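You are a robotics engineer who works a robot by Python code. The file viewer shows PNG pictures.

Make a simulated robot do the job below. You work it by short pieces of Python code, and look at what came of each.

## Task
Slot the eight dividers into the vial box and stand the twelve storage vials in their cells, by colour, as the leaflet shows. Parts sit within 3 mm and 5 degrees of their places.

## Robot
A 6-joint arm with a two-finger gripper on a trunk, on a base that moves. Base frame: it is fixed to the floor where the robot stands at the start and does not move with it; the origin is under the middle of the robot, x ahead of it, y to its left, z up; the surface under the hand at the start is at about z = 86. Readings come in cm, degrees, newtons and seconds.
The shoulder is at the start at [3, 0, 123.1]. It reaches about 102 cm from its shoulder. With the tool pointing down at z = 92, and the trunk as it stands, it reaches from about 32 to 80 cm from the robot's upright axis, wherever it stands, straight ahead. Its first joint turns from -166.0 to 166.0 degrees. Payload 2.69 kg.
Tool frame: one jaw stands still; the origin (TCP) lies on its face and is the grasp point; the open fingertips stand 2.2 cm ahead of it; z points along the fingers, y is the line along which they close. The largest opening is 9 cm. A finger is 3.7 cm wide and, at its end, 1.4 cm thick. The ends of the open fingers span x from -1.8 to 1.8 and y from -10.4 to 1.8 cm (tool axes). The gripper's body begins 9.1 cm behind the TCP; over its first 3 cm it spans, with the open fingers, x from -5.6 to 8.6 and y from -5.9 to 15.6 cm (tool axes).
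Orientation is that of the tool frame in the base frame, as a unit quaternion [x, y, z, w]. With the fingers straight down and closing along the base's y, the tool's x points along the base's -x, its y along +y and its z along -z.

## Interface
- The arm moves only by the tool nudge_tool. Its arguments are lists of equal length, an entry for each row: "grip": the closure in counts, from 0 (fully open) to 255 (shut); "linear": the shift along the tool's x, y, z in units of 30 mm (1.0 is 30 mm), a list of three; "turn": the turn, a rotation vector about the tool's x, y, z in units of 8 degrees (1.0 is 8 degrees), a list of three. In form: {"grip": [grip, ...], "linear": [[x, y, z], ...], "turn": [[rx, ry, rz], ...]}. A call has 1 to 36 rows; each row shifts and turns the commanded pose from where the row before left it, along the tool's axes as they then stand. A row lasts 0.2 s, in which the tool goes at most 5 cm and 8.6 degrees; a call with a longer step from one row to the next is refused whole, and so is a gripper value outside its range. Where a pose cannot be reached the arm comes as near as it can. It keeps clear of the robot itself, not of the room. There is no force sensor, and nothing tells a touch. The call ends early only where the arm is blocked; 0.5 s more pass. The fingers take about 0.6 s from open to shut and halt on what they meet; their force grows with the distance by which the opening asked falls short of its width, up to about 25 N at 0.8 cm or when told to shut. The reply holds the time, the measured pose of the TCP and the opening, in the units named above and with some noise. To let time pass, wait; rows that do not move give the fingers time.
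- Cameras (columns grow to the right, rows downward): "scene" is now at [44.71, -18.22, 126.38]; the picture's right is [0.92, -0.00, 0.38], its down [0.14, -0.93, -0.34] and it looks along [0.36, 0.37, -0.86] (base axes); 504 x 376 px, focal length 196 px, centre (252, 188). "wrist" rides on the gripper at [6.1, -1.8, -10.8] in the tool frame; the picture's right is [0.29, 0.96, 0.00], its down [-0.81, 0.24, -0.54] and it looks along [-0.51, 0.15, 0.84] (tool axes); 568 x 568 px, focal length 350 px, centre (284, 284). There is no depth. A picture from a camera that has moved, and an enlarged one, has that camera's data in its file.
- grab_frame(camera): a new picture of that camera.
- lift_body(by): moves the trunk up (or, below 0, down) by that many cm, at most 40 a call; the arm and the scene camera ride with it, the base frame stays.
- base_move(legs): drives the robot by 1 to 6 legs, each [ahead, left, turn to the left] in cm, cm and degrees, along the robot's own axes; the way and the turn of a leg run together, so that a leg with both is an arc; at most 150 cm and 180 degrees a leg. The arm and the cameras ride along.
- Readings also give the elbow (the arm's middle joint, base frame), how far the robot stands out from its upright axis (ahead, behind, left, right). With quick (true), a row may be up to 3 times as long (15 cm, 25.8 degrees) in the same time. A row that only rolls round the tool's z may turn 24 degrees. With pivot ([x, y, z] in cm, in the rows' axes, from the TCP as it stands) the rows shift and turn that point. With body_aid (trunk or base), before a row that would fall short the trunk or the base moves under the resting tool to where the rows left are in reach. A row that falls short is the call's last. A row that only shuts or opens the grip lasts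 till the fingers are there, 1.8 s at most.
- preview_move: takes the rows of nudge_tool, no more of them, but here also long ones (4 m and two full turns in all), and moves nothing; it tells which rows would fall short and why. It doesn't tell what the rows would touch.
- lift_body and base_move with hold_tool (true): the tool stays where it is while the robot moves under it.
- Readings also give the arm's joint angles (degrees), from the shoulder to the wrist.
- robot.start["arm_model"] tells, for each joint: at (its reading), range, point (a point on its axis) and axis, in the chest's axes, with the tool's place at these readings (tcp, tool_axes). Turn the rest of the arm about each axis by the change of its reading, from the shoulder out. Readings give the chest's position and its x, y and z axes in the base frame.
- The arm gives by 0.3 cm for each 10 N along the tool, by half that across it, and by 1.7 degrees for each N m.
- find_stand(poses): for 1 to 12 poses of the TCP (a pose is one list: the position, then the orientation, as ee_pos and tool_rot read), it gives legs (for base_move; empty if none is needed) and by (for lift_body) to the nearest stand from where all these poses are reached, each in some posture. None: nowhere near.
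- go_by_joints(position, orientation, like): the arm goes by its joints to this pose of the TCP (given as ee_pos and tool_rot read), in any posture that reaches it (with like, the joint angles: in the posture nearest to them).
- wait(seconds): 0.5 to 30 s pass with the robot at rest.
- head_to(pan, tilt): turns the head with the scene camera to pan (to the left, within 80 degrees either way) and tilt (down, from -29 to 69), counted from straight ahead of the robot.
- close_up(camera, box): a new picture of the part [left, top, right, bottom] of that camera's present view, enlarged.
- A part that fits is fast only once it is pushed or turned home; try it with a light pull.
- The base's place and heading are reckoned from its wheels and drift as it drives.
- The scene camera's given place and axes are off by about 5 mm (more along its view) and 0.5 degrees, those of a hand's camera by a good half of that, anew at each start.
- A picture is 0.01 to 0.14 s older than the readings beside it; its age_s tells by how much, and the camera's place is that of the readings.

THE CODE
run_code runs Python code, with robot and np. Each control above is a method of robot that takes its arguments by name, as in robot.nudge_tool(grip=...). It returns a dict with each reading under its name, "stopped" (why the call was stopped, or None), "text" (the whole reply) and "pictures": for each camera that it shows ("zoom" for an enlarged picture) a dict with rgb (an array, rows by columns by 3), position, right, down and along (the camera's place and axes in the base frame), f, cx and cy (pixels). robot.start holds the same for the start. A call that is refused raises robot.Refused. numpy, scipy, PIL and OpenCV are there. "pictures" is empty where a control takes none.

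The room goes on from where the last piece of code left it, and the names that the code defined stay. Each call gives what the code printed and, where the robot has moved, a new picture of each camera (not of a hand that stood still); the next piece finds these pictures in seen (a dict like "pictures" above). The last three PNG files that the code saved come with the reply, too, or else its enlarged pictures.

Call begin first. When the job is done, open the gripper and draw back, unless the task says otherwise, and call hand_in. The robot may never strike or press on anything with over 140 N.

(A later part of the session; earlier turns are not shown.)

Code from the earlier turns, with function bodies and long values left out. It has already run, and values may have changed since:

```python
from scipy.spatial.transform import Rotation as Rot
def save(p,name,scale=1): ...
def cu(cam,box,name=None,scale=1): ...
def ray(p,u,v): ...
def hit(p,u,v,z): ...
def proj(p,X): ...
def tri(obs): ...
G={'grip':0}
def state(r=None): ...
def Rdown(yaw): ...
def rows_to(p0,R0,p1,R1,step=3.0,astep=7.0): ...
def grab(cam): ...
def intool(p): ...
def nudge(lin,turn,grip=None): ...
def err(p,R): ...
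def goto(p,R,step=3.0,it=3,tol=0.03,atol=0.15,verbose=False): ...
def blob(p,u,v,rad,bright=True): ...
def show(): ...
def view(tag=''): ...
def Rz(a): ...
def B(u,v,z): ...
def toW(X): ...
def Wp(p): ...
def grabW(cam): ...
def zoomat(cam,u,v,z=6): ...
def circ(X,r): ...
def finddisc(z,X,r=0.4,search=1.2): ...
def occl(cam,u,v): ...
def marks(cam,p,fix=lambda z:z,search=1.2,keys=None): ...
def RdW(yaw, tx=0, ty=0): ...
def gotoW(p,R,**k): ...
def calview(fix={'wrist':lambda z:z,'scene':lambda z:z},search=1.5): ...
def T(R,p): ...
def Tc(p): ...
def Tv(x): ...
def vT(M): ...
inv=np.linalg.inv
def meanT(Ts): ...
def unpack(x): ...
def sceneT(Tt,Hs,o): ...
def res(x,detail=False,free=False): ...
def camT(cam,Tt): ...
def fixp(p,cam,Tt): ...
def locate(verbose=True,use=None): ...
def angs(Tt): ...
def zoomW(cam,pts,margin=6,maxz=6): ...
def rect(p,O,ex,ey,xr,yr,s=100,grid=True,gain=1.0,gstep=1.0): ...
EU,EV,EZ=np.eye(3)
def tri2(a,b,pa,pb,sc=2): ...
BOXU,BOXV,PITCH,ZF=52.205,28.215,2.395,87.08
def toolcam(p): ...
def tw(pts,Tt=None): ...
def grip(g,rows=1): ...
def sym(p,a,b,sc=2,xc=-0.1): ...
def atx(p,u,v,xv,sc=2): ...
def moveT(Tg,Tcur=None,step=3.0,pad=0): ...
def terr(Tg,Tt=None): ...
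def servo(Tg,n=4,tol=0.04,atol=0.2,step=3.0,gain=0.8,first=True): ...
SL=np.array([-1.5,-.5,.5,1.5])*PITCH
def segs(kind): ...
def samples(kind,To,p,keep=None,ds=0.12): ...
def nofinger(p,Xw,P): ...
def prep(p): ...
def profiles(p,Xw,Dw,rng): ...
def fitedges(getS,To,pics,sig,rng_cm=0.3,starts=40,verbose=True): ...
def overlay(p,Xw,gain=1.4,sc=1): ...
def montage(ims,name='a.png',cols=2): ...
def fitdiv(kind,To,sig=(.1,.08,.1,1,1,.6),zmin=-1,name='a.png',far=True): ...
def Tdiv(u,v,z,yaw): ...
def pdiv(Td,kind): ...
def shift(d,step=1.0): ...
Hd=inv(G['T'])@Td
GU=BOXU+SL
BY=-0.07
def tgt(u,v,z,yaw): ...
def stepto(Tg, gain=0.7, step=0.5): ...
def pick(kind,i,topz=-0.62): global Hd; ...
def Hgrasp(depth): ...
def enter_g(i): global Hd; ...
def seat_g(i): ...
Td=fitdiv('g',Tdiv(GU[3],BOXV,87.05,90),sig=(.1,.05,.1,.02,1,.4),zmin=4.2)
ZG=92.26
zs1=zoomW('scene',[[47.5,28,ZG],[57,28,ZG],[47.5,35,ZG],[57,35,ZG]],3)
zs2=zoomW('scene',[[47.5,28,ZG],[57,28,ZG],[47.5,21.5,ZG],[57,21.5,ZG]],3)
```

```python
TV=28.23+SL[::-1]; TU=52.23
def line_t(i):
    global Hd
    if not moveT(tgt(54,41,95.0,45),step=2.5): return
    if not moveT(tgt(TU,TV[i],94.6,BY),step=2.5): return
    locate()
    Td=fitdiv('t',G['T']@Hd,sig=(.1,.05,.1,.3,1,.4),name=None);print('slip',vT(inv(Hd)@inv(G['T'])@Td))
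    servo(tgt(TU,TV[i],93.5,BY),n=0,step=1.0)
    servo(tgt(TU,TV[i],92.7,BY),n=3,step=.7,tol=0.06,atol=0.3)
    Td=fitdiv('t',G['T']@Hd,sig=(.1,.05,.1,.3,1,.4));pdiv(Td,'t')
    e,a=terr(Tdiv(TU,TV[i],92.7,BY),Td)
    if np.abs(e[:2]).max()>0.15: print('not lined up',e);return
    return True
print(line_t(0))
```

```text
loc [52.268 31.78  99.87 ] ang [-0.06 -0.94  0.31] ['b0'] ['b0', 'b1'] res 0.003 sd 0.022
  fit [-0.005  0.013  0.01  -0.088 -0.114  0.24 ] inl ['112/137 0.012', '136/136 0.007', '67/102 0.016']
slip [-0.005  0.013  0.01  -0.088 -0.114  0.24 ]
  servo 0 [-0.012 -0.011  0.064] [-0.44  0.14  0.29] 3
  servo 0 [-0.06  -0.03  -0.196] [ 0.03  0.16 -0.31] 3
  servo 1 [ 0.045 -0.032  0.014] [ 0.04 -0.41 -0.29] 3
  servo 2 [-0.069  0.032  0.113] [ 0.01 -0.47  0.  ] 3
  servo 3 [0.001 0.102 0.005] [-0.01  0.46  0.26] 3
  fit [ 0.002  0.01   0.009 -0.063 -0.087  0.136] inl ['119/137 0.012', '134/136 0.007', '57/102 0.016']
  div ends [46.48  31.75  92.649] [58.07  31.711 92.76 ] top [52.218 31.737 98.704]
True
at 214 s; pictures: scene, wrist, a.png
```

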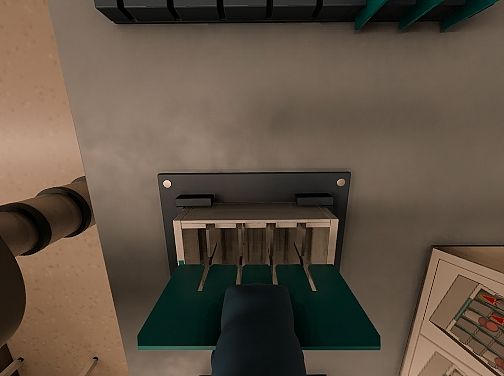

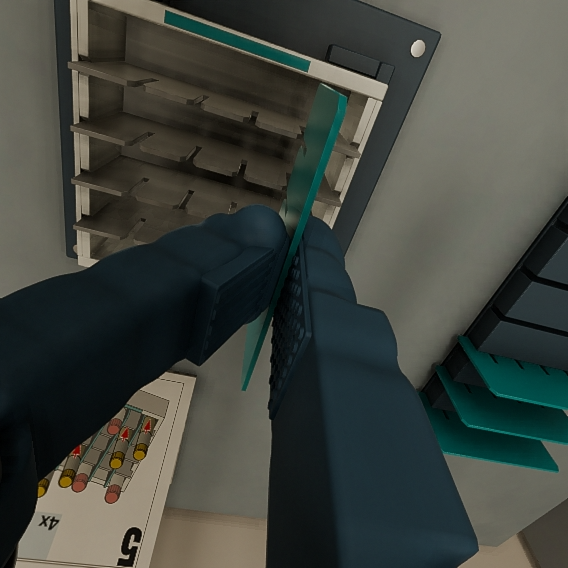

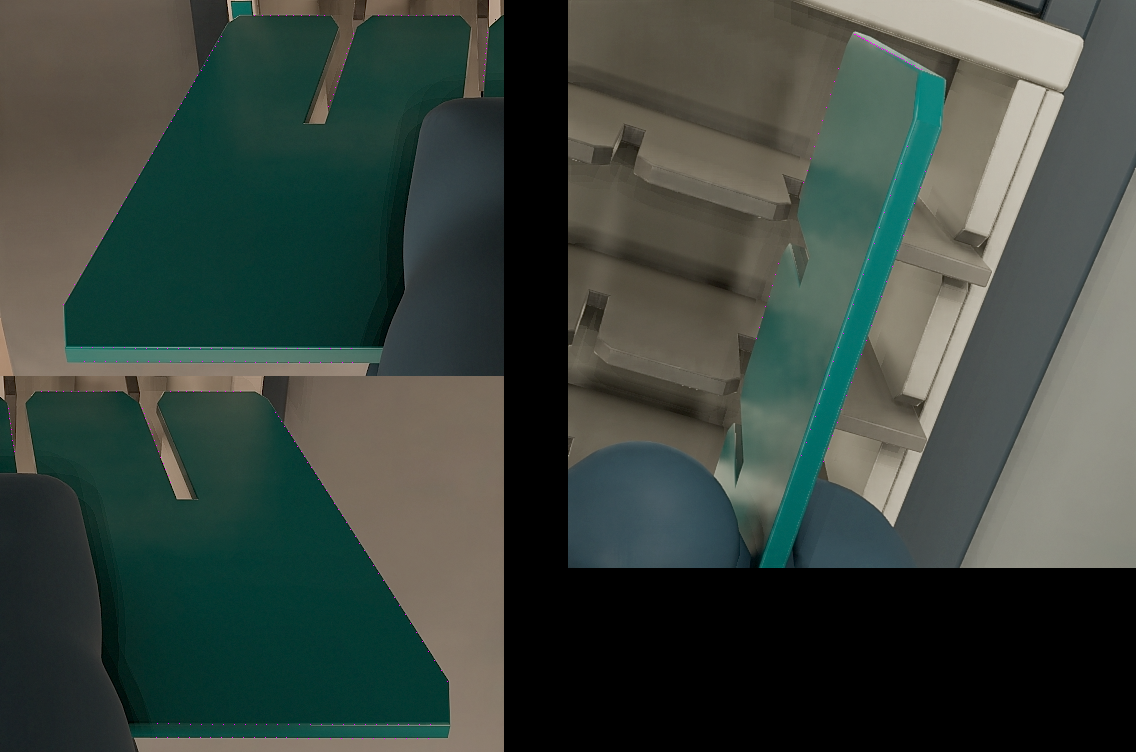

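```python
def stepto(Tg,gain=0.7,step=0.5,ag=0.35):
    e,a=terr(Tg@Hd,G['T']@Hd); d=e*[gain,gain,1]
    D=G['T']@Hd
    Dn=T(Rot.from_rotvec(np.radians(a*ag)).as_matrix()@D[:3,:3],D[:3,3]+d)
    ok=moveT(Dn@inv(Hd),step=step); locate(False)
    D=G['T']@Hd; De=Tg@Hd
    e,a=terr(De,D); print('  at z %.2f'%D[2,3],'err',e,a.round(2),'w',G['w'],'n',sum(len(v) for v in G['m'].values()))
    return ok,e
def enter_t(i):
    for z in (92.1,91.5,90.9,90.2):
        ok,e=stepto(tgt(TU,TV[i],z,BY))
        if not ok or e[2]<-0.3: print('blocked');return
    Td=fitdiv('t',G['T']@Hd,sig=(.1,.05,.1,.1,1,.4),zmin=2.6);pdiv(Td,'t')
    return abs(tw([0,0,6],Td)[0,2]-96.2)<0.25
print(enter_t(0))
```

```text
at z 92.07 err [ 0.117 -0.039  0.031] [0.05 0.36 0.25] w 0.24 n 3
  at z 91.66 err [ 0.033  0.062 -0.158] [-0.05  0.4   0.25] w 0.24 n 3
  at z 90.91 err [ 0.056 -0.123 -0.015] [ 0.07 -0.18 -0.23] w 0.24 n 3
  at z 90.30 err [ 0.031  0.026 -0.103] [ 0.05 -0.06 -0.02] w 0.24 n 3
  fit [-0.003 -0.014  0.028 -0.546 -0.4    0.566] inl ['70/76 0.012', '76/76 0.004', '62/68 0.008']
  div ends [46.401 31.73  90.298] [57.99  31.835 90.366] top [52.16  31.845 96.331]
True
at 217 s; pictures: scene, wrist, a.png
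```

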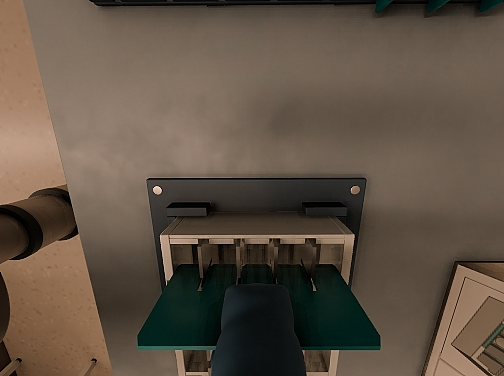

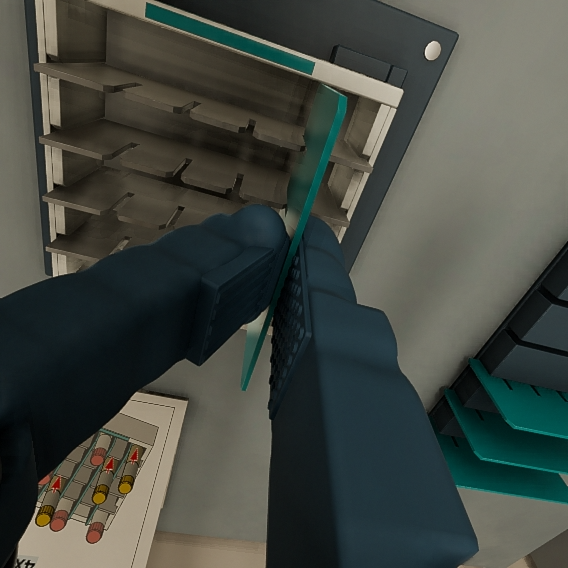

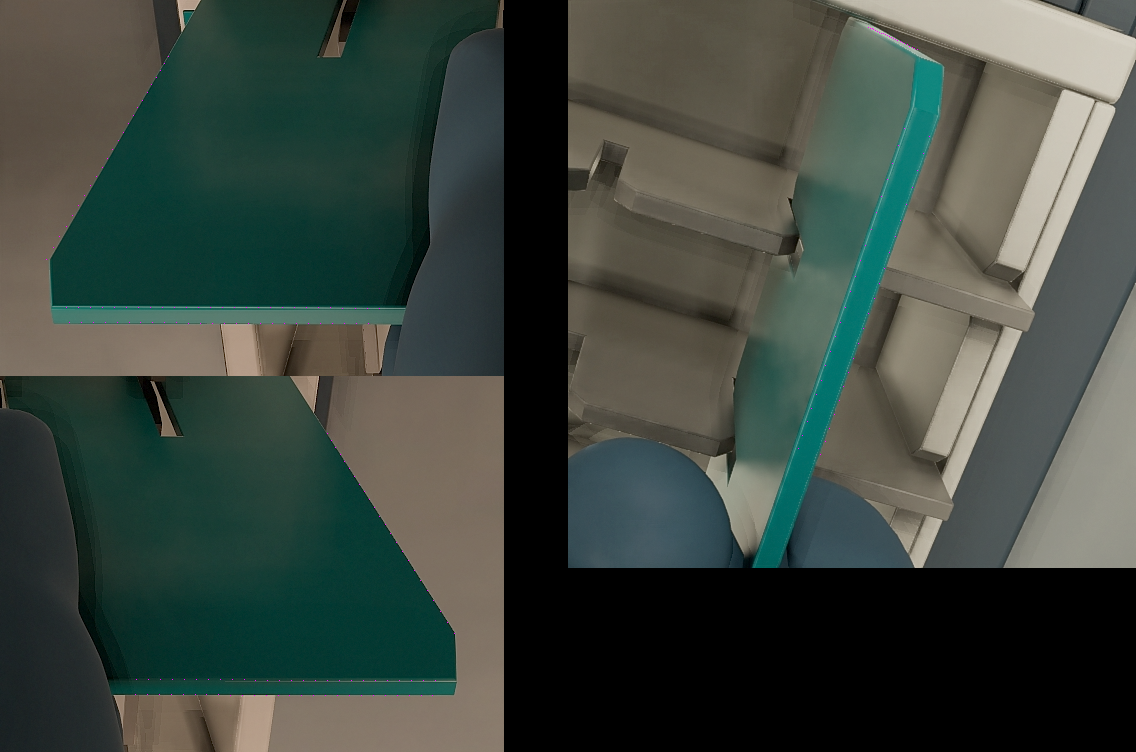

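```python
def seat_t(i):
    zlow=92.26+0.25-(Hd[2,3]-2.2)
    for z in (89.65,zlow):
        ok,e=stepto(tgt(TU,TV[i],z,BY))
        if not ok or e[2]<-0.3: print('blocked');return
    print(grip(238,3))
    shift([0,0.08,0]); locate()
    Td=fitdiv('t',Tdiv(TU,TV[i],87.05,BY),sig=(.1,.05,.1,.02,1,.4),zmin=5.0);pdiv(Td,'t')
seat_t(0)
```

```text
at z 89.51 err [ 0.033 -0.034  0.14 ] [ 0.02 -0.   -0.06] w 0.24 n 3
  at z 89.20 err [0.032 0.064 0.014] [ 0.02 -0.04 -0.03] w 0.24 n 3
0.5
loc [52.164 31.773 94.742] ang [-0.26 -0.97  0.21] ['b0'] ['b0', 'b1'] res 0.003 sd 0.015
  fit [-0.023 -0.059  0.036 -0.    -0.612  0.646] inl ['55/56 0.010', '54/54 0.004', '52/60 0.010']
  div ends [46.413 31.705 87.024] [58.001 31.822 87.148] top [52.143 31.763 93.086]
at 220 s; pictures: scene, wrist, a.png
```

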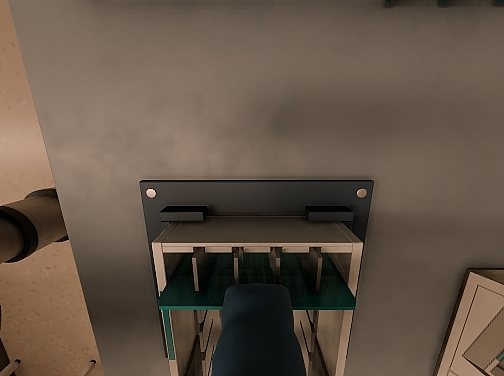

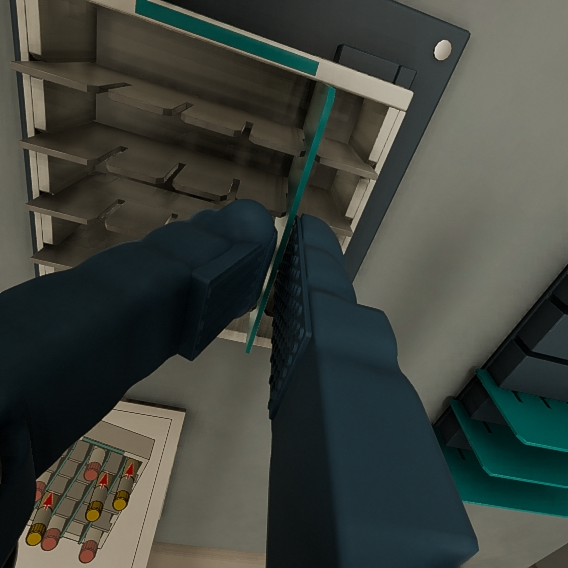

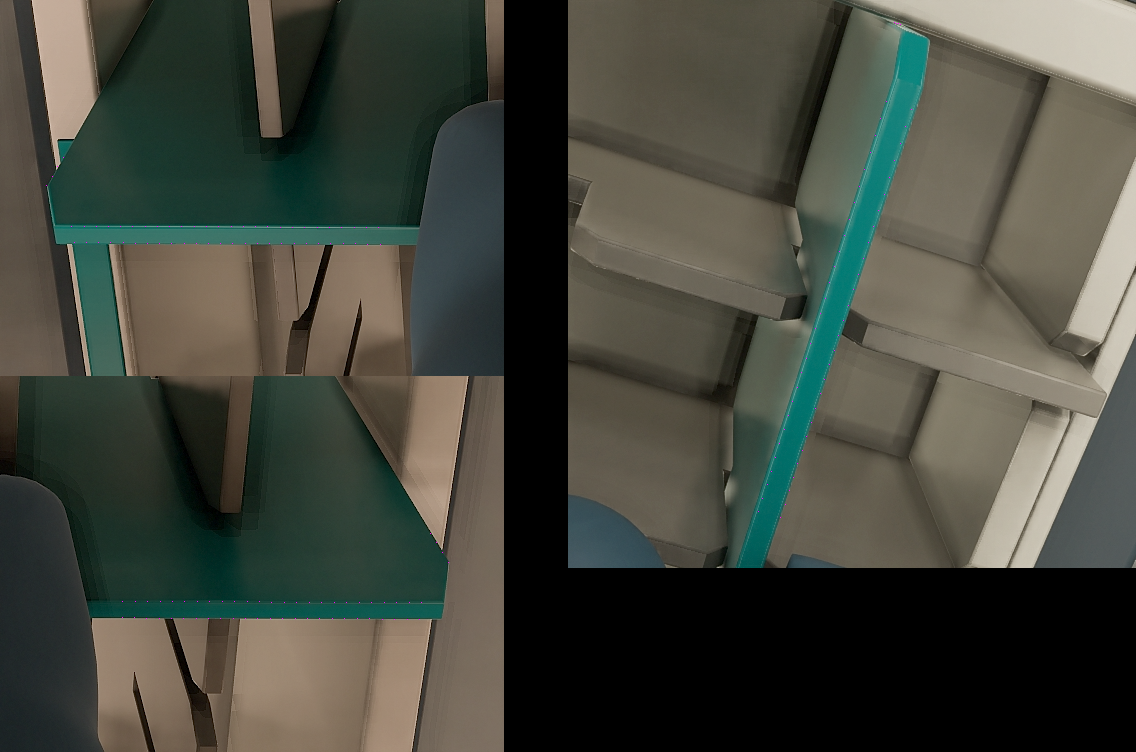

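```python
def next_t(k):
    shift([0,0,2],1.0); shift([0,0,2.5],2.0)
    if not moveT(T(RdW(89.7),[57,42,99.5]),step=2.5): return
    locate()
    if not pick('t',4+k,topz=-0.35): return
    if not line_t(k): return
    return enter_t(k)
print(next_t(1))
```

```text
loc [57.007 42.028 99.467] ang [89.63 -0.    0.03] ['b0', 'b1', 'r0'] ['b0', 'b1', 'b3', 'r0', 'r1'] res 0.008 sd 0.009
loc [60.449 55.083 96.011] ang [89.47 -0.54 -0.17] ['r1'] ['b1'] res 0.000 sd 0.037
  fit [-0.006  0.007  0.023  0.03  -0.228  0.201] inl ['74/77 0.011', '77/82 0.009', '81/81 0.012']
  top in tool [-0.039 -0.212  3.245] world [60.631 55.13  92.763]
  fit [ 0.011  0.01   0.004 -0.101  0.02  -0.001] inl ['78/78 0.011', '75/79 0.007', '83/83 0.012']
  top in tool [ 0.089 -0.311  2.533] world [60.61  55.144 92.767]
  fit [ 0.001 -0.005  0.019 -0.151 -0.023  0.037] inl ['55/76 0.009', '71/81 0.009', '80/81 0.010']
  top in tool [-0.067 -0.178  1.068] world [60.6   55.143 92.786]
  fit [-0.015  0.006 -0.028  0.256  0.053  0.009] inl ['57/78 0.005', '81/81 0.002', '78/78 0.012']
  top in tool [ 0.012 -0.217 -0.283] world [60.621 55.134 92.758]
  fit [-0.035 -0.034 -0.031 -0.102  0.074 -0.127] inl ['54/78 0.010', '81/81 0.001', '73/73 0.010']
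  top in tool [ 0.03  -0.143 -0.35 ] world [60.644 55.107 92.727]
  fit [-0.011  0.01   0.02  -0.032 -0.21   0.258] inl ['53/78 0.010', '69/82 0.008', '72/73 0.008']
  top in tool [-0.011 -0.089 -0.355] world [60.631 55.074 92.747]
width 0.25
  fit [ 0.045 -0.014  0.046 -0.441  0.15  -0.001] inl ['56/77 0.006', '71/83 0.004', '71/71 0.012']
  top in tool [-0.091 -0.003 -0.296] world [60.598 55.134 92.793]
w 0.25
loc [60.474 55.153 99.848] ang [90.04 -0.54  0.08] ['r1'] ['b0', 'b1', 'r0', 'r1'] res 0.024 sd 0.019
  fit [ 0.003 -0.016 -0.    -0.19  -0.01  -0.039] inl ['131/136 0.008', '129/136 0.004', '102/102 0.005']
in hand [ 0.114 -0.027 -0.052 -0.652 -0.205 -0.008]
loc [ 52.004  29.421 100.449] ang [-0.45 -1.43  0.46] ['b0'] ['b0', 'b1', 'v0', 'v1'] res 0.004 sd 0.009
  fit [ 0.006  0.009 -0.001 -0.019 -0.047  0.046] inl ['134/138 0.011', '133/137 0.006', '56/101 0.013']
slip [ 0.006  0.009 -0.001 -0.019 -0.047  0.046]
  servo 0 [-0.046 -0.04  -0.029] [-0.03 -0.33  0.08] 3
  servo 0 [-0.062  0.003 -0.078] [-0.1   0.15  0.07] 3
  servo 1 [-0.043  0.026 -0.014] [-0.13  0.11  0.09] 3
  fit [ 0.005  0.008 -0.001 -0.017 -0.02   0.031] inl ['132/138 0.012', '133/137 0.007', '59/101 0.009']
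  div ends [46.494 29.435 92.7  ] [58.084 29.41  92.727] top [52.275 29.41  98.713]
  at z 92.02 err [-0.033 -0.061  0.077] [-0.12  0.13  0.07] w 0.25 n 3
  at z 91.50 err [-0.046 -0.031  0.001] [-0.11  0.11  0.08] w 0.25 n 3
  at z 90.82 err [0.069 0.015 0.08 ] [-0.12  0.14  0.08] w 0.25 n 3
  at z 90.25 err [ 0.04   0.056 -0.054] [-0.16  0.07  0.09] w 0.25 n 3
  fit [-0.002 -0.028  0.027 -0.684 -0.447  0.601] inl ['69/76 0.012', '73/76 0.003', '56/68 0.009']
  div ends [46.394 29.298 90.228] [57.983 29.388 90.332] top [52.135 29.397 96.28 ]
True
at 245 s; pictures: scene, wrist, a.png
```

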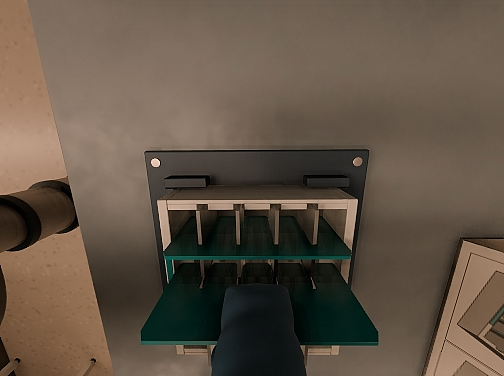

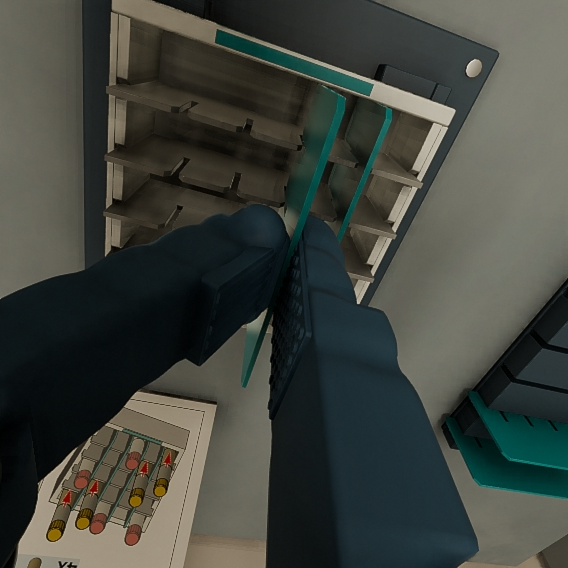

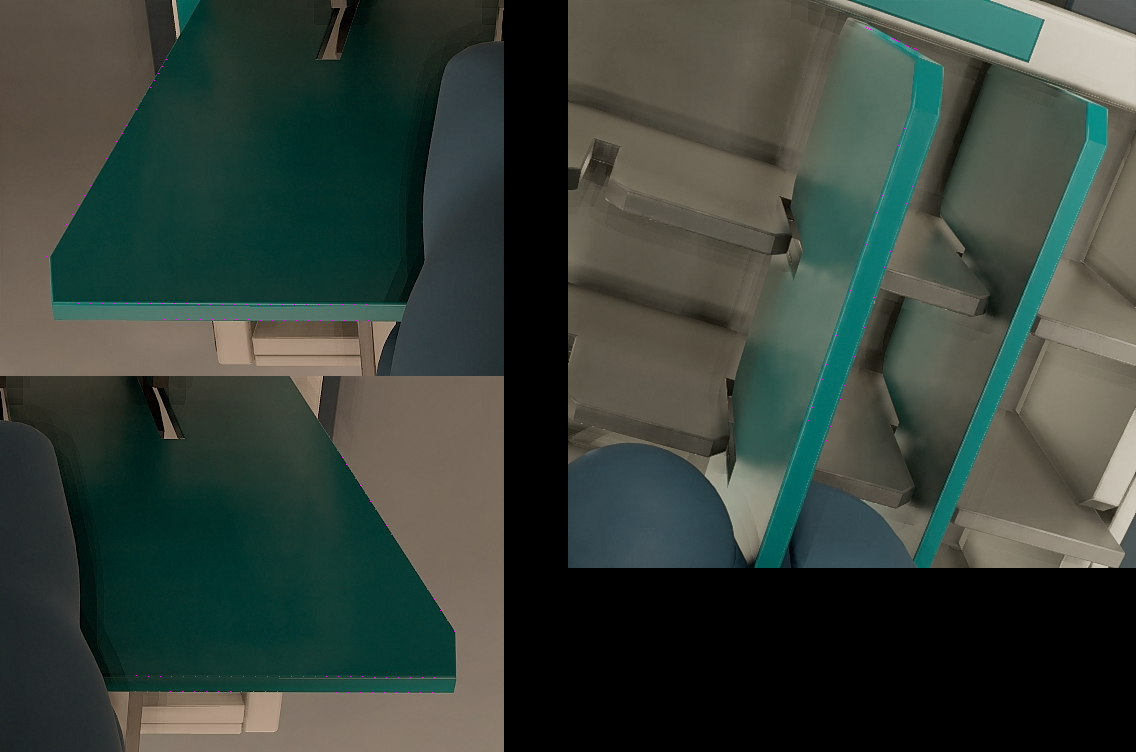

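```python
seat_t(1)
```

```text
at z 89.67 err [-0.003 -0.01  -0.018] [-0.06  0.15  0.09] w 0.25 n 3
  at z 89.04 err [ 0.129  0.057 -0.029] [0.37 0.12 0.13] w 0.25 n 3
0.54
loc [51.999 29.42  94.71 ] ang [-0.46 -0.98  0.05] ['b0'] ['b0', 'b1'] res 0.004 sd 0.016
  fit [-0.1   -0.042  0.026 -0.    -0.353  0.259] inl ['53/54 0.010', '56/56 0.005', '49/58 0.011']
  div ends [46.335 29.366 87.04 ] [57.925 29.405 87.112] top [52.093 29.385 93.076]
at 248 s; pictures: scene, wrist, a.png
```

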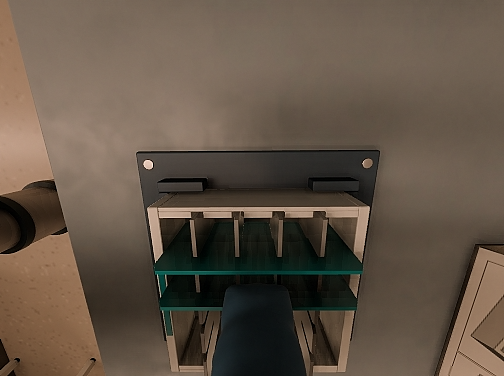

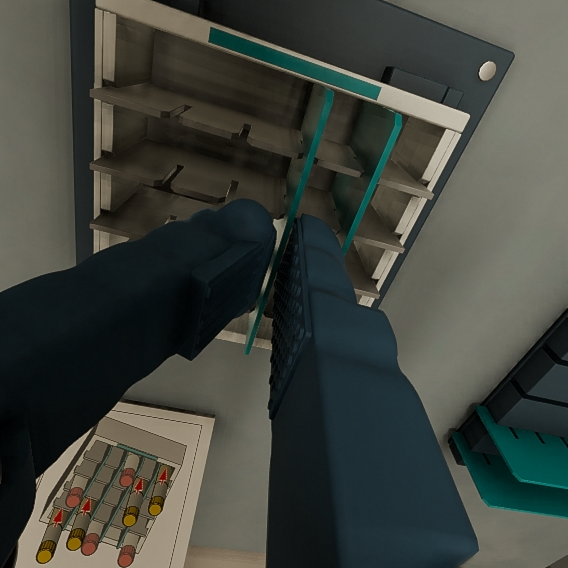

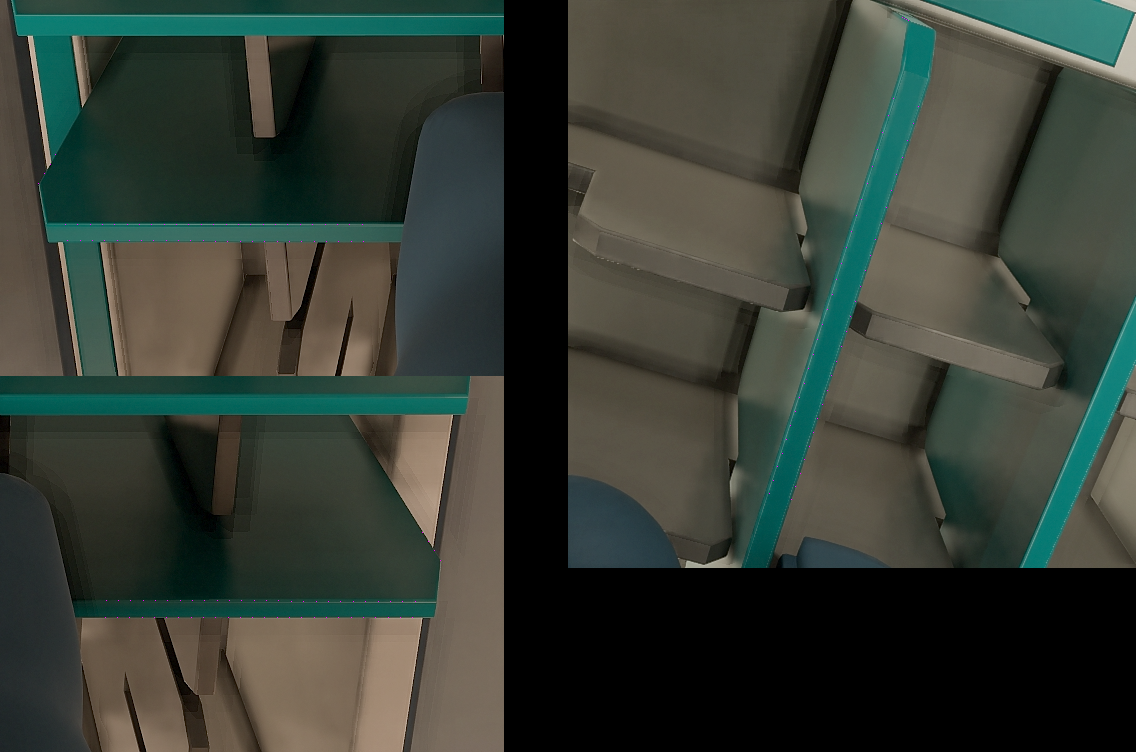

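```python
TU=52.21
ok=next_t(2);print(ok)
if ok: seat_t(2)
```

```text
loc [57.057 42.009 99.567] ang [89.7  -0.26  0.03] ['b0', 'b1', 'r0'] ['b0', 'b1', 'b3', 'r0', 'r1'] res 0.007 sd 0.009
loc [63.93  55.061 95.858] ang [89.89 -0.66  0.25] [] ['b1'] res 0.000 sd 0.084
  fit [-0.006  0.028  0.024 -0.225 -0.141  0.242] inl ['76/76 0.011', '71/82 0.009', '81/81 0.011']
  top in tool [-0.089 -0.284  3.09 ] world [64.179 55.135 92.764]
  fit [ 0.014  0.002  0.023  0.01  -0.073  0.051] inl ['72/75 0.010', '76/82 0.009', '81/81 0.010']
  top in tool [-0.066 -0.32   2.563] world [64.177 55.142 92.788]
  fit [-0.04  -0.017 -0.057  0.033  0.022  0.042] inl ['56/77 0.010', '70/79 0.005', '83/83 0.012']
  top in tool [ 0.059 -0.343  1.129] world [64.198 55.105 92.731]
  fit [ 0.039 -0.024  0.033  0.149  0.006 -0.098] inl ['58/78 0.005', '73/81 0.003', '72/72 0.012']
  top in tool [ 0.012 -0.117 -0.435] world [64.237 55.144 92.764]
width 0.22
  fit [ 0.009 -0.017  0.028 -0.355 -0.06  -0.035] inl ['58/78 0.006', '74/82 0.002', '71/71 0.010']
  top in tool [-0.006 -0.007 -0.474] world [64.217 55.147 92.793]
w 0.22
loc [ 64.196  55.037 100.05 ] ang [89.78 -0.86 -0.2 ] ['r1'] ['b1'] res 0.000 sd 0.042
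  fit [ 0.001  0.023  0.     0.139 -0.005 -0.008] inl ['132/136 0.008', '124/137 0.005', '102/102 0.004']
in hand [ 0.007  0.004  0.126 -0.34  -0.002 -0.013]
loc [ 52.049  27.149 100.082] ang [-0.33 -0.59  0.01] ['b0'] ['b0', 'b1', 'v0', 'v1'] res 0.004 sd 0.009
  fit [ 0.005  0.009  0.008 -0.013 -0.113  0.089] inl ['131/139 0.012', '135/135 0.007', '67/102 0.011']
slip [ 0.005  0.009  0.008 -0.013 -0.113  0.089]
  servo 0 [ 0.207 -0.014 -0.105] [-0.08 -0.09 -0.02] 5
  servo 0 [-0.132 -0.035 -0.063] [-0.1  -0.05 -0.02] 3
  servo 1 [-0.037 -0.008 -0.013] [-0.11  0.23 -0.01] 3
  fit [ 0.006  0.008  0.009 -0.017 -0.095  0.087] inl ['133/139 0.010', '134/135 0.007', '62/102 0.011']
  div ends [46.48  27.055 92.69 ] [58.07  27.061 92.755] top [52.241 27.049 98.722]
  at z 92.15 err [-0.062 -0.014 -0.049] [-0.1   0.27 -0.01] w 0.22 n 3
  at z 91.52 err [-0.004 -0.029 -0.018] [-0.09  0.34 -0.01] w 0.22 n 3
  at z 90.76 err [ 0.006 -0.045  0.137] [-0.11 -0.25  0.02] w 0.22 n 3
  at z 90.23 err [ 0.095  0.084 -0.028] [-0.18 -0.29  0.02] w 0.22 n 3
  fit [-0.    -0.011  0.022 -0.426 -0.395  0.541] inl ['75/78 0.011', '75/75 0.003', '62/69 0.009']
  div ends [46.32  26.892 90.239] [57.91  26.984 90.261] top [52.103 26.963 96.25 ]
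True
  at z 89.69 err [ 0.034 -0.04  -0.04 ] [-0.1  -0.2  -0.01] w 0.22 n 3
  at z 89.15 err [0.009 0.076 0.032] [-0.11  0.15 -0.04] w 0.22 n 3
0.6
loc [52.257 27.019 94.668] ang [-0.74 -0.76  0.09] ['b0'] ['b0', 'b1'] res 0.004 sd 0.020
  fit [-0.017 -0.048  0.026 -0.    -0.381  0.465] inl ['55/57 0.011', '52/53 0.010', '50/60 0.010']
  div ends [46.398 26.945 87.038] [57.987 27.025 87.115] top [52.153 26.985 93.076]
at 275 s; pictures: scene, wrist, a.png
```

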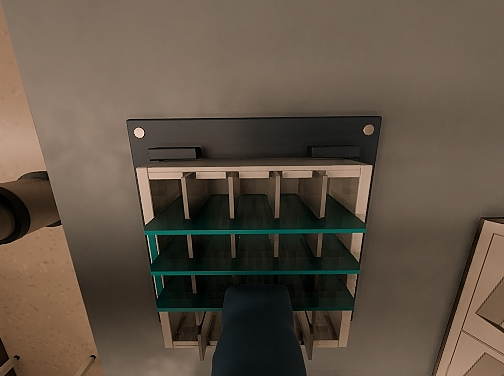

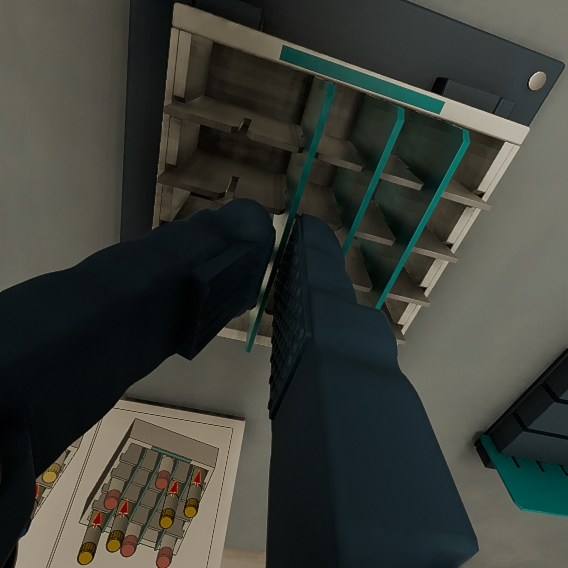

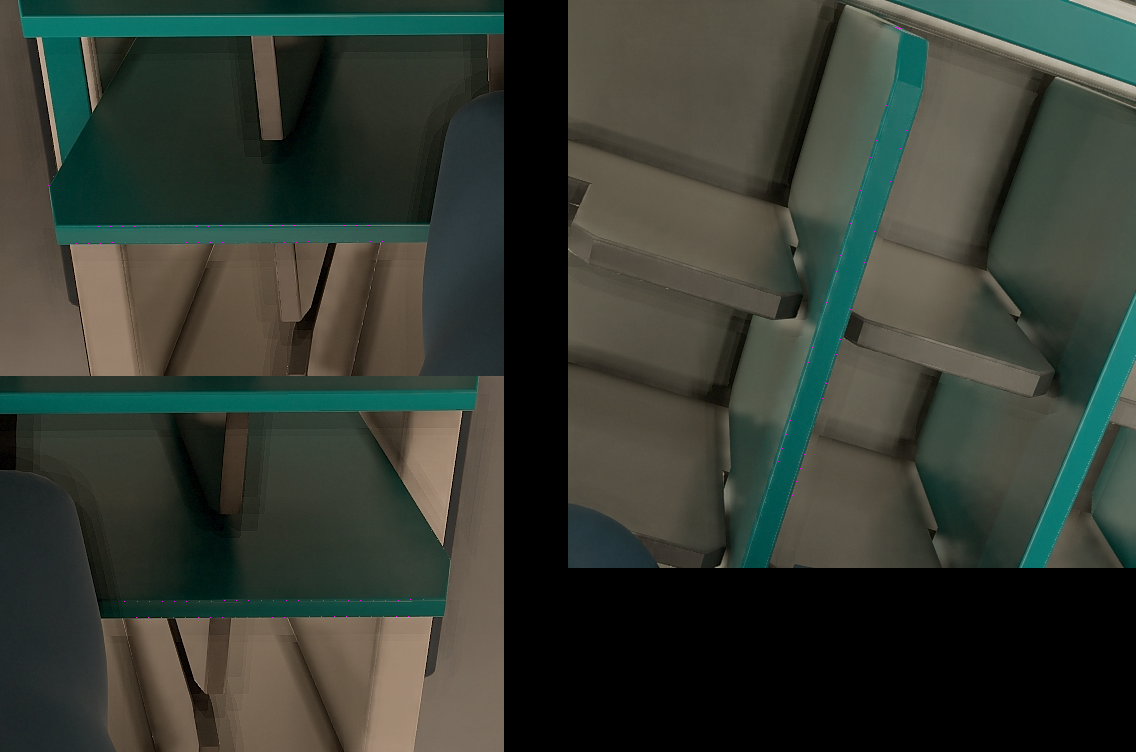

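```python
TV[3]-=0.02
ok=next_t(3);print(ok)
if ok: seat_t(3)
```

```text
loc [56.903 42.27  99.613] ang [90.07  0.55 -0.03] ['b0', 'b1', 'r0'] ['b0', 'b1', 'b3', 'r0', 'r1'] res 0.006 sd 0.009
loc [67.625 54.988 96.052] ang [89.53 -0.53  0.3 ] [] ['b1'] res 0.000 sd 0.086
  fit [ 0.04   0.034  0.067 -0.095 -0.161  0.138] inl ['74/74 0.011', '80/85 0.008', '77/79 0.006']
  top in tool [-0.205 -0.185  3.243] world [67.781 55.175 92.807]
  fit [-0.099 -0.076 -0.129 -0.065  0.169 -0.097] inl ['76/76 0.009', '81/81 0.006', '81/81 0.006']
  top in tool [-0.031 -0.261  2.625] world [67.851 55.094 92.677]
  fit [ 0.091  0.05   0.116  0.    -0.106  0.07 ] inl ['74/76 0.007', '74/81 0.004', '80/81 0.005']
  top in tool [-0.023 -0.147  1.077] world [67.801 55.175 92.793]
  fit [ 0.026 -0.019 -0.061  0.11   0.031 -0.007] inl ['71/78 0.005', '77/80 0.002', '78/78 0.004']
  top in tool [ 0.041 -0.337 -0.373] world [67.831 55.203 92.733]
  fit [-0.015 -0.002 -0.048  0.078 -0.071  0.086] inl ['66/78 0.005', '73/82 0.003', '71/72 0.004']
  top in tool [-0.039 -0.149 -0.312] world [67.842 55.181 92.685]
  fit [-0.004 -0.033  0.048 -0.1   -0.048 -0.056] inl ['78/79 0.009', '67/81 0.004', '73/73 0.005']
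  top in tool [ 0.043 -0.065 -0.359] world [67.864 55.171 92.733]
width 0.23
  fit [-0.09   0.015 -0.018 -0.376  0.084 -0.164] inl ['58/78 0.004', '75/82 0.003', '73/73 0.004']
  top in tool [ 0.012 -0.    -0.251] world [67.81  55.091 92.714]
w 0.23
loc [ 67.713  55.184 100.05 ] ang [89.59 -0.86  0.07] [] ['b1'] res 0.000 sd 0.092
  fit [ 0.003 -0.021 -0.004 -0.177 -0.032 -0.038] inl ['136/137 0.010', '128/135 0.004', '101/104 0.006']
in hand [ 0.008 -0.039 -0.101 -0.741 -0.183 -0.044]
loc [ 52.456  24.434 100.311] ang [-0.22 -1.68 -0.01] ['b0', 'v1'] ['b0', 'b1'] res 0.006 sd 0.014
  fit [-0.002  0.015  0.009  0.007 -0.034  0.132] inl ['127/140 0.009', '135/137 0.007', '70/104 0.009']
slip [-0.002  0.015  0.009  0.007 -0.034  0.132]
  servo 0 [ 0.106 -0.101 -0.06 ] [ 0.25 -0.4  -0.1 ] 6
  servo 0 [ 0.056 -0.026 -0.035] [-0.31  0.39  0.39] 6
  servo 1 [-0.034 -0.014  0.059] [ 0.17 -0.02 -0.1 ] 6
  fit [ 0.001  0.011  0.008 -0.016 -0.01   0.06 ] inl ['129/140 0.009', '133/137 0.007', '66/104 0.007']
  div ends [46.448 24.617 92.65 ] [58.038 24.635 92.647] top [52.244 24.645 98.649]
  at z 92.08 err [ 0.037 -0.002  0.022] [ 0.15 -0.23 -0.1 ] w 0.23 n 5
  at z 91.35 err [0.121 0.051 0.149] [ 0.14 -0.25 -0.1 ] w 0.23 n 4
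  at z 90.75 err [-0.014 -0.121  0.146] [-0.25  0.   -0.09] w 0.23 n 3
  at z 90.42 err [-0.029  0.035 -0.222] [ 0.06  0.01 -0.1 ] w 0.23 n 3
  fit [-0.007  0.004  0.024 -0.281 -0.238  0.493] inl ['77/78 0.007', '66/74 0.004', '65/70 0.010']
  div ends [46.437 24.533 90.422] [58.026 24.639 90.471] top [52.205 24.622 96.446]
True
  at z 89.77 err [-0.074 -0.001 -0.117] [ 0.16 -0.01 -0.12] w 0.23 n 2
  at z 88.92 err [-0.006  0.008  0.036] [ 0.12 -0.04 -0.13] w 0.23 n 2
0.66
loc [52.221 24.63  94.642] ang [-0.19 -1.37  0.31] [] ['b0', 'b1'] res 0.000 sd 0.025
  fit [ 0.05   0.008  0.028 -0.001 -0.43   0.459] inl ['55/55 0.012', '55/55 0.010', '55/60 0.009']
  div ends [46.465 24.586 87.035] [58.055 24.665 87.122] top [52.215 24.625 93.078]
at 304 s; pictures: scene, wrist, a.png
```

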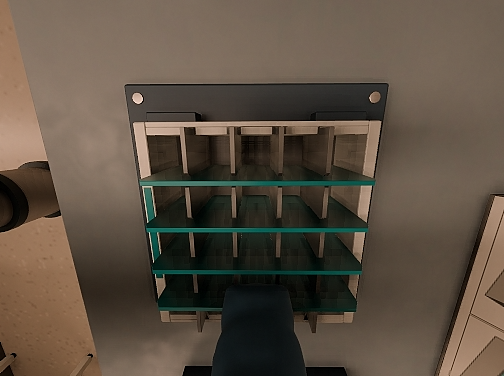

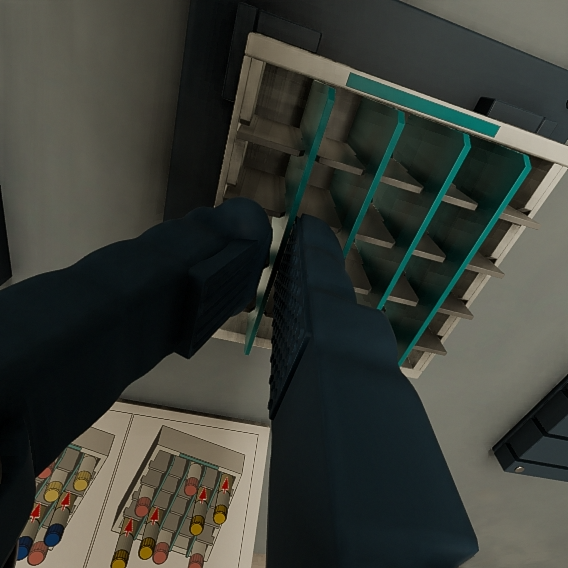

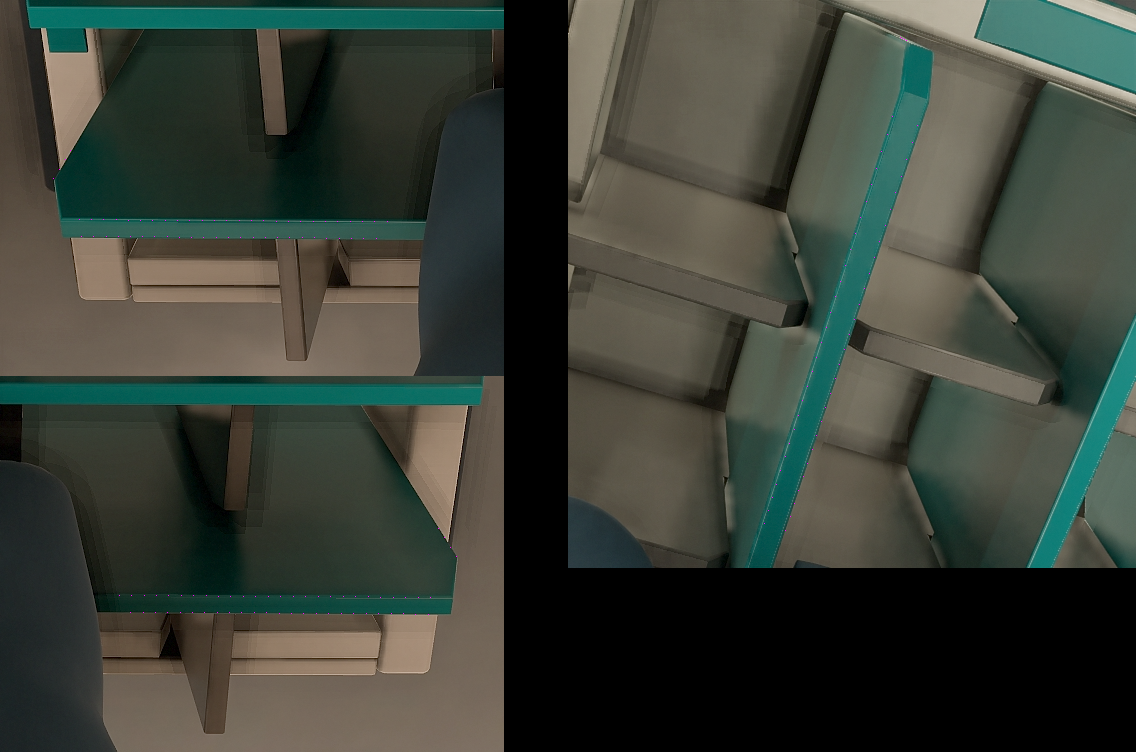

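```python
shift([0,0,2],1.0); moveT(T(RdW(0),[52.2,19,102]),step=2.5); locate()
zs=zoomW('scene',[[45.7,21.5,93],[58.7,21.5,93],[45.7,35,93],[58.7,35,93]],2)
save(rect(zs,[0,0,93.07],EU,EV,(45.5,59),(21.5,35),70,gain=1.4),'a.png')
print(grip(150))
moveT(T(RdW(0),[53,8,104]),step=2.5); locate()
VA=zoomW('scene',[[47,-7,95.5],[59.5,-7,95.5],[47,9,95.5],[59.5,9,88.5]],2); VAw=zoomW('wrist',[[47,-7,95.5],[59.5,-7,95.5],[47,9,95.5],[59.5,9,88.5]],2)
moveT(T(RdW(90),[58,0.3,106]),step=2.5); locate()
VB=zoomW('scene',[[47,-7,95.5],[59.5,-7,95.5],[47,8,95.5],[59.5,8,95.5],[47,8,88.8]],4)
save(VB,'b.png',2);save(VAw,'c.png',1.5)
```

```text
loc [ 52.185  18.95  101.916] ang [-0.11 -0.55 -0.27] ['b3'] ['b0', 'b1', 'b2', 'b3', 'v0', 'v1'] res 0.022 sd 0.010
3.67
loc [ 52.919   8.108 103.976] ang [-0.07  0.   -0.14] ['b2', 'b3', 'v0', 'v1'] ['b2', 'b3', 'v0', 'v1'] res 0.006 sd 0.015
loc [ 58.145   0.36  106.165] ang [90.17 -0.28  0.06] ['b1', 'b2', 'v1', 'v3'] ['b2', 'b3', 'v0', 'v3'] res 0.007 sd 0.010
at 311 s; pictures: scene, wrist, a.png, b.png, c.png
```

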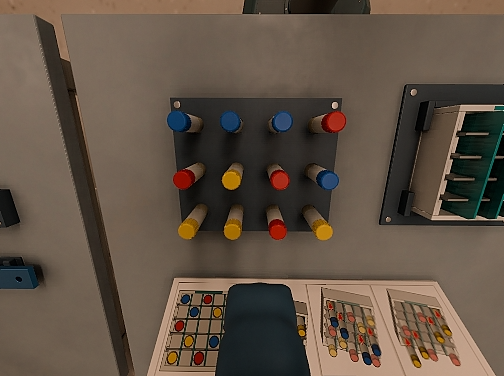

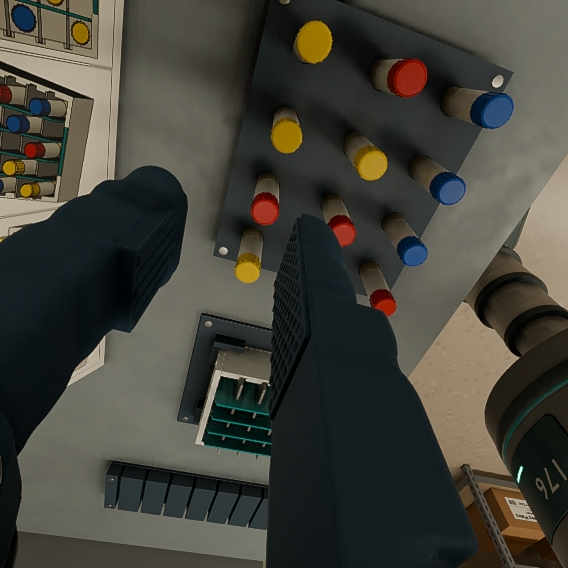

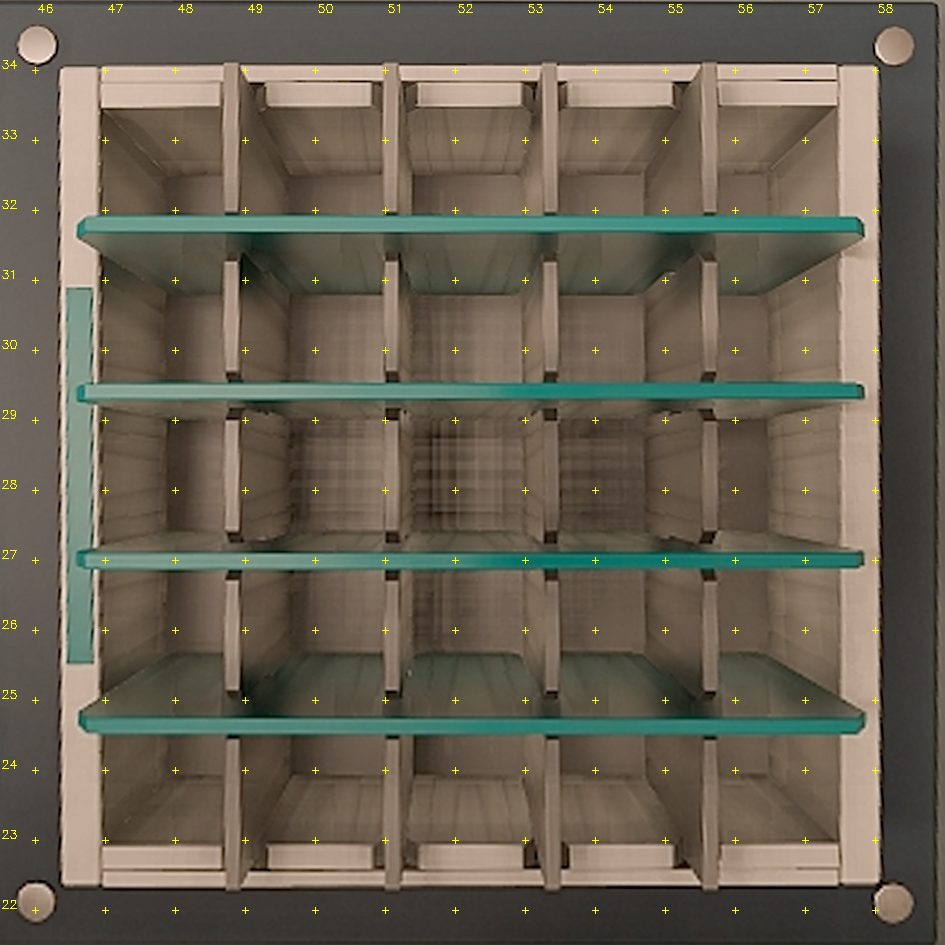

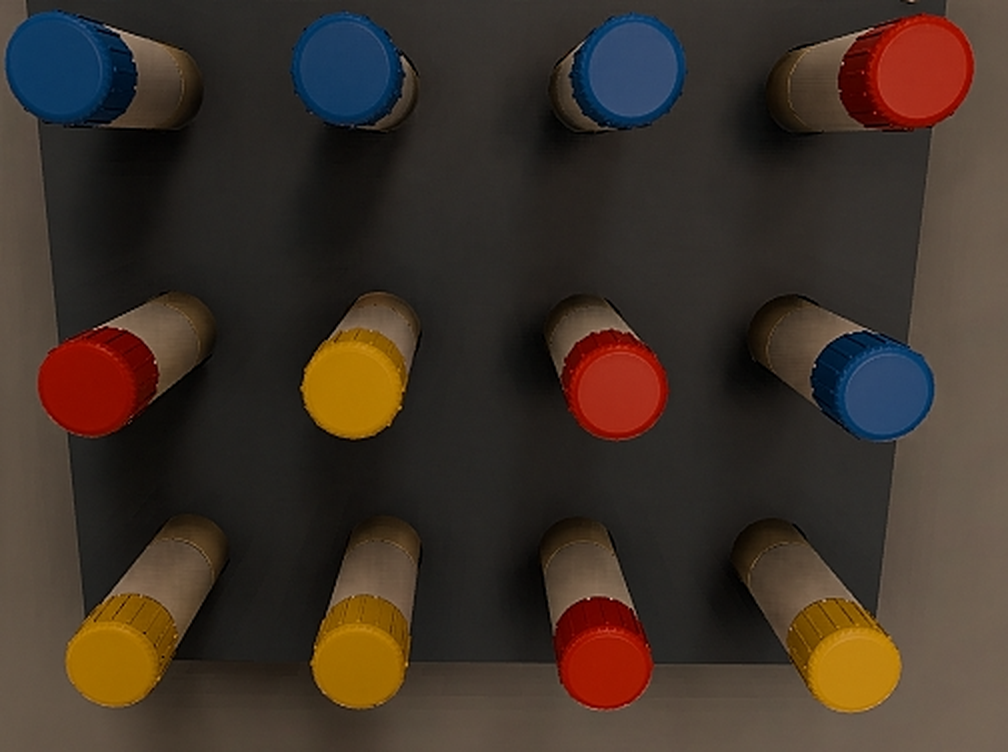

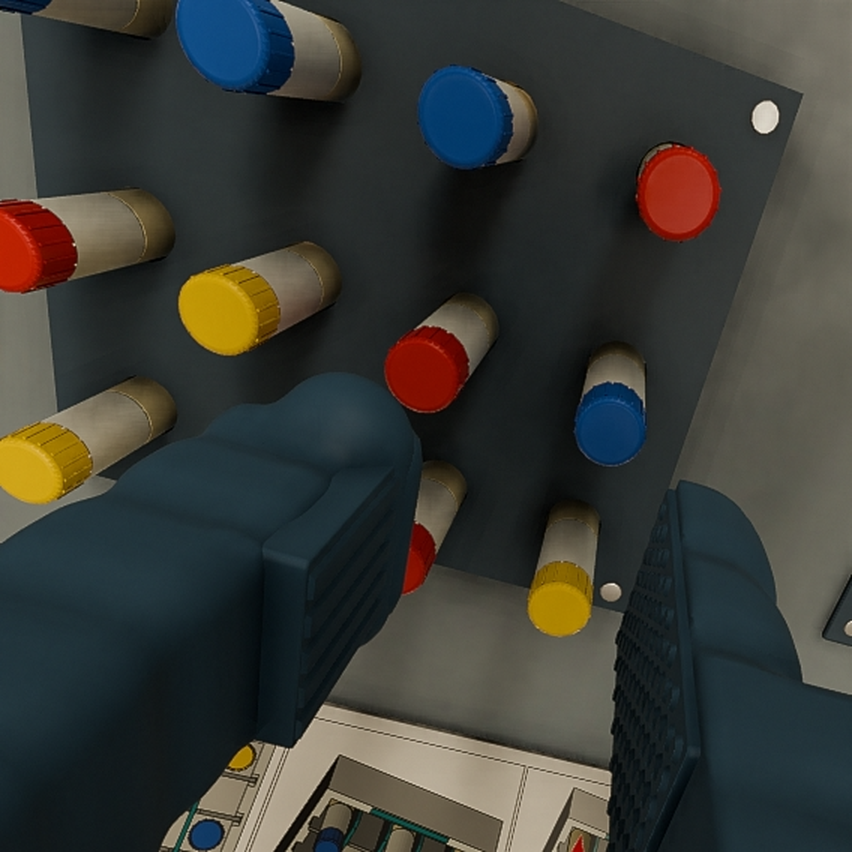

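```python
cb={(0,0):(58,68),(0,1):(343,68),(0,2):(633,69),(0,3):(922,69),(1,0):(86,389),(1,1):(351,391),(1,2):(620,393),(1,3):(888,395),(2,0):(111,664),(2,1):(358,666),(2,2):(606,668),(2,3):(854,670)}
cw={(0,2):(463,117),(0,3):(680,194),(1,1):(219,313),(1,2):(424,374),(1,3):(610,429),(2,0):(30,469),(2,3):(559,608)}
for k in cw: print(k,*tri([(VB,cb[k][0]/2,cb[k][1]/2),(VAw,cw[k][0]/1.5,cw[k][1]/1.5)]))
for k in cb: print(k,hit(VB,cb[k][0]/2,cb[k][1]/2,95.4))
moveT(T(RdW(90),[54,18,100.5]),step=2.5); locate()
zz=zoomW('scene',[[47,6,96],[49,8,96],[47,8,88.8],[49,6,88.8]],8)
c=zz['position']-[48.05,7.1,0];c[2]=0;c/=np.linalg.norm(c);ex=np.cross(EZ,c)
save(np.hstack([rect(zz,[48.05,7.1,0],ex,EZ,(-2,2),(87,97.5),90,gain=1.3,gstep=.5)]),'a.png')
```

```text
(0, 2) [47.633  2.713 94.621] [array([-0. , -0.1]), array([0. , 0.1])]
(0, 3) [47.64   7.504 94.73 ] [array([0.1, 0.3]), array([ 0. , -0.4])]
(1, 1) [53.182 -2.173 94.531] [array([-0.2, -0.8]), array([0.1, 0.9])]
(1, 2) [53.173  2.713 94.609] [array([-0.2, -1. ]), array([0. , 1.1])]
(1, 3) [53.112  7.454 94.861] [array([-0.4, -1.6]), array([-0.1,  1.6])]
(2, 0) [58.866 -7.147 94.172] [array([-0.1, -0.9]), array([0.1, 0.9])]
(2, 3) [58.655  7.462 94.667] [array([-0.2, -0.8]), array([-0.1,  0.7])]
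(0, 0) [47.691 -6.656 95.4  ]
(0, 1) [47.68  -2.061 95.4  ]
(0, 2) [47.685  2.601 95.4  ]
(0, 3) [47.675  7.232 95.4  ]
(1, 0) [52.993 -6.682 95.4  ]
(1, 1) [53.01  -2.066 95.4  ]
(1, 2) [53.026  2.609 95.4  ]
(1, 3) [53.043  7.257 95.4  ]
(2, 0) [58.263 -6.688 95.4  ]
(2, 1) [58.277 -2.068 95.4  ]
(2, 2) [58.291  2.562 95.4  ]
(2, 3) [58.305  7.182 95.4  ]
loc [ 53.929  18.15  100.611] ang [89.93  0.1   0.55] ['b1', 'b2', 'b3', 'v0'] ['b0', 'b2', 'b3', 'v0', 'v1'] res 0.005 sd 0.008
at 313 s; pictures: scene, wrist, a.png
```

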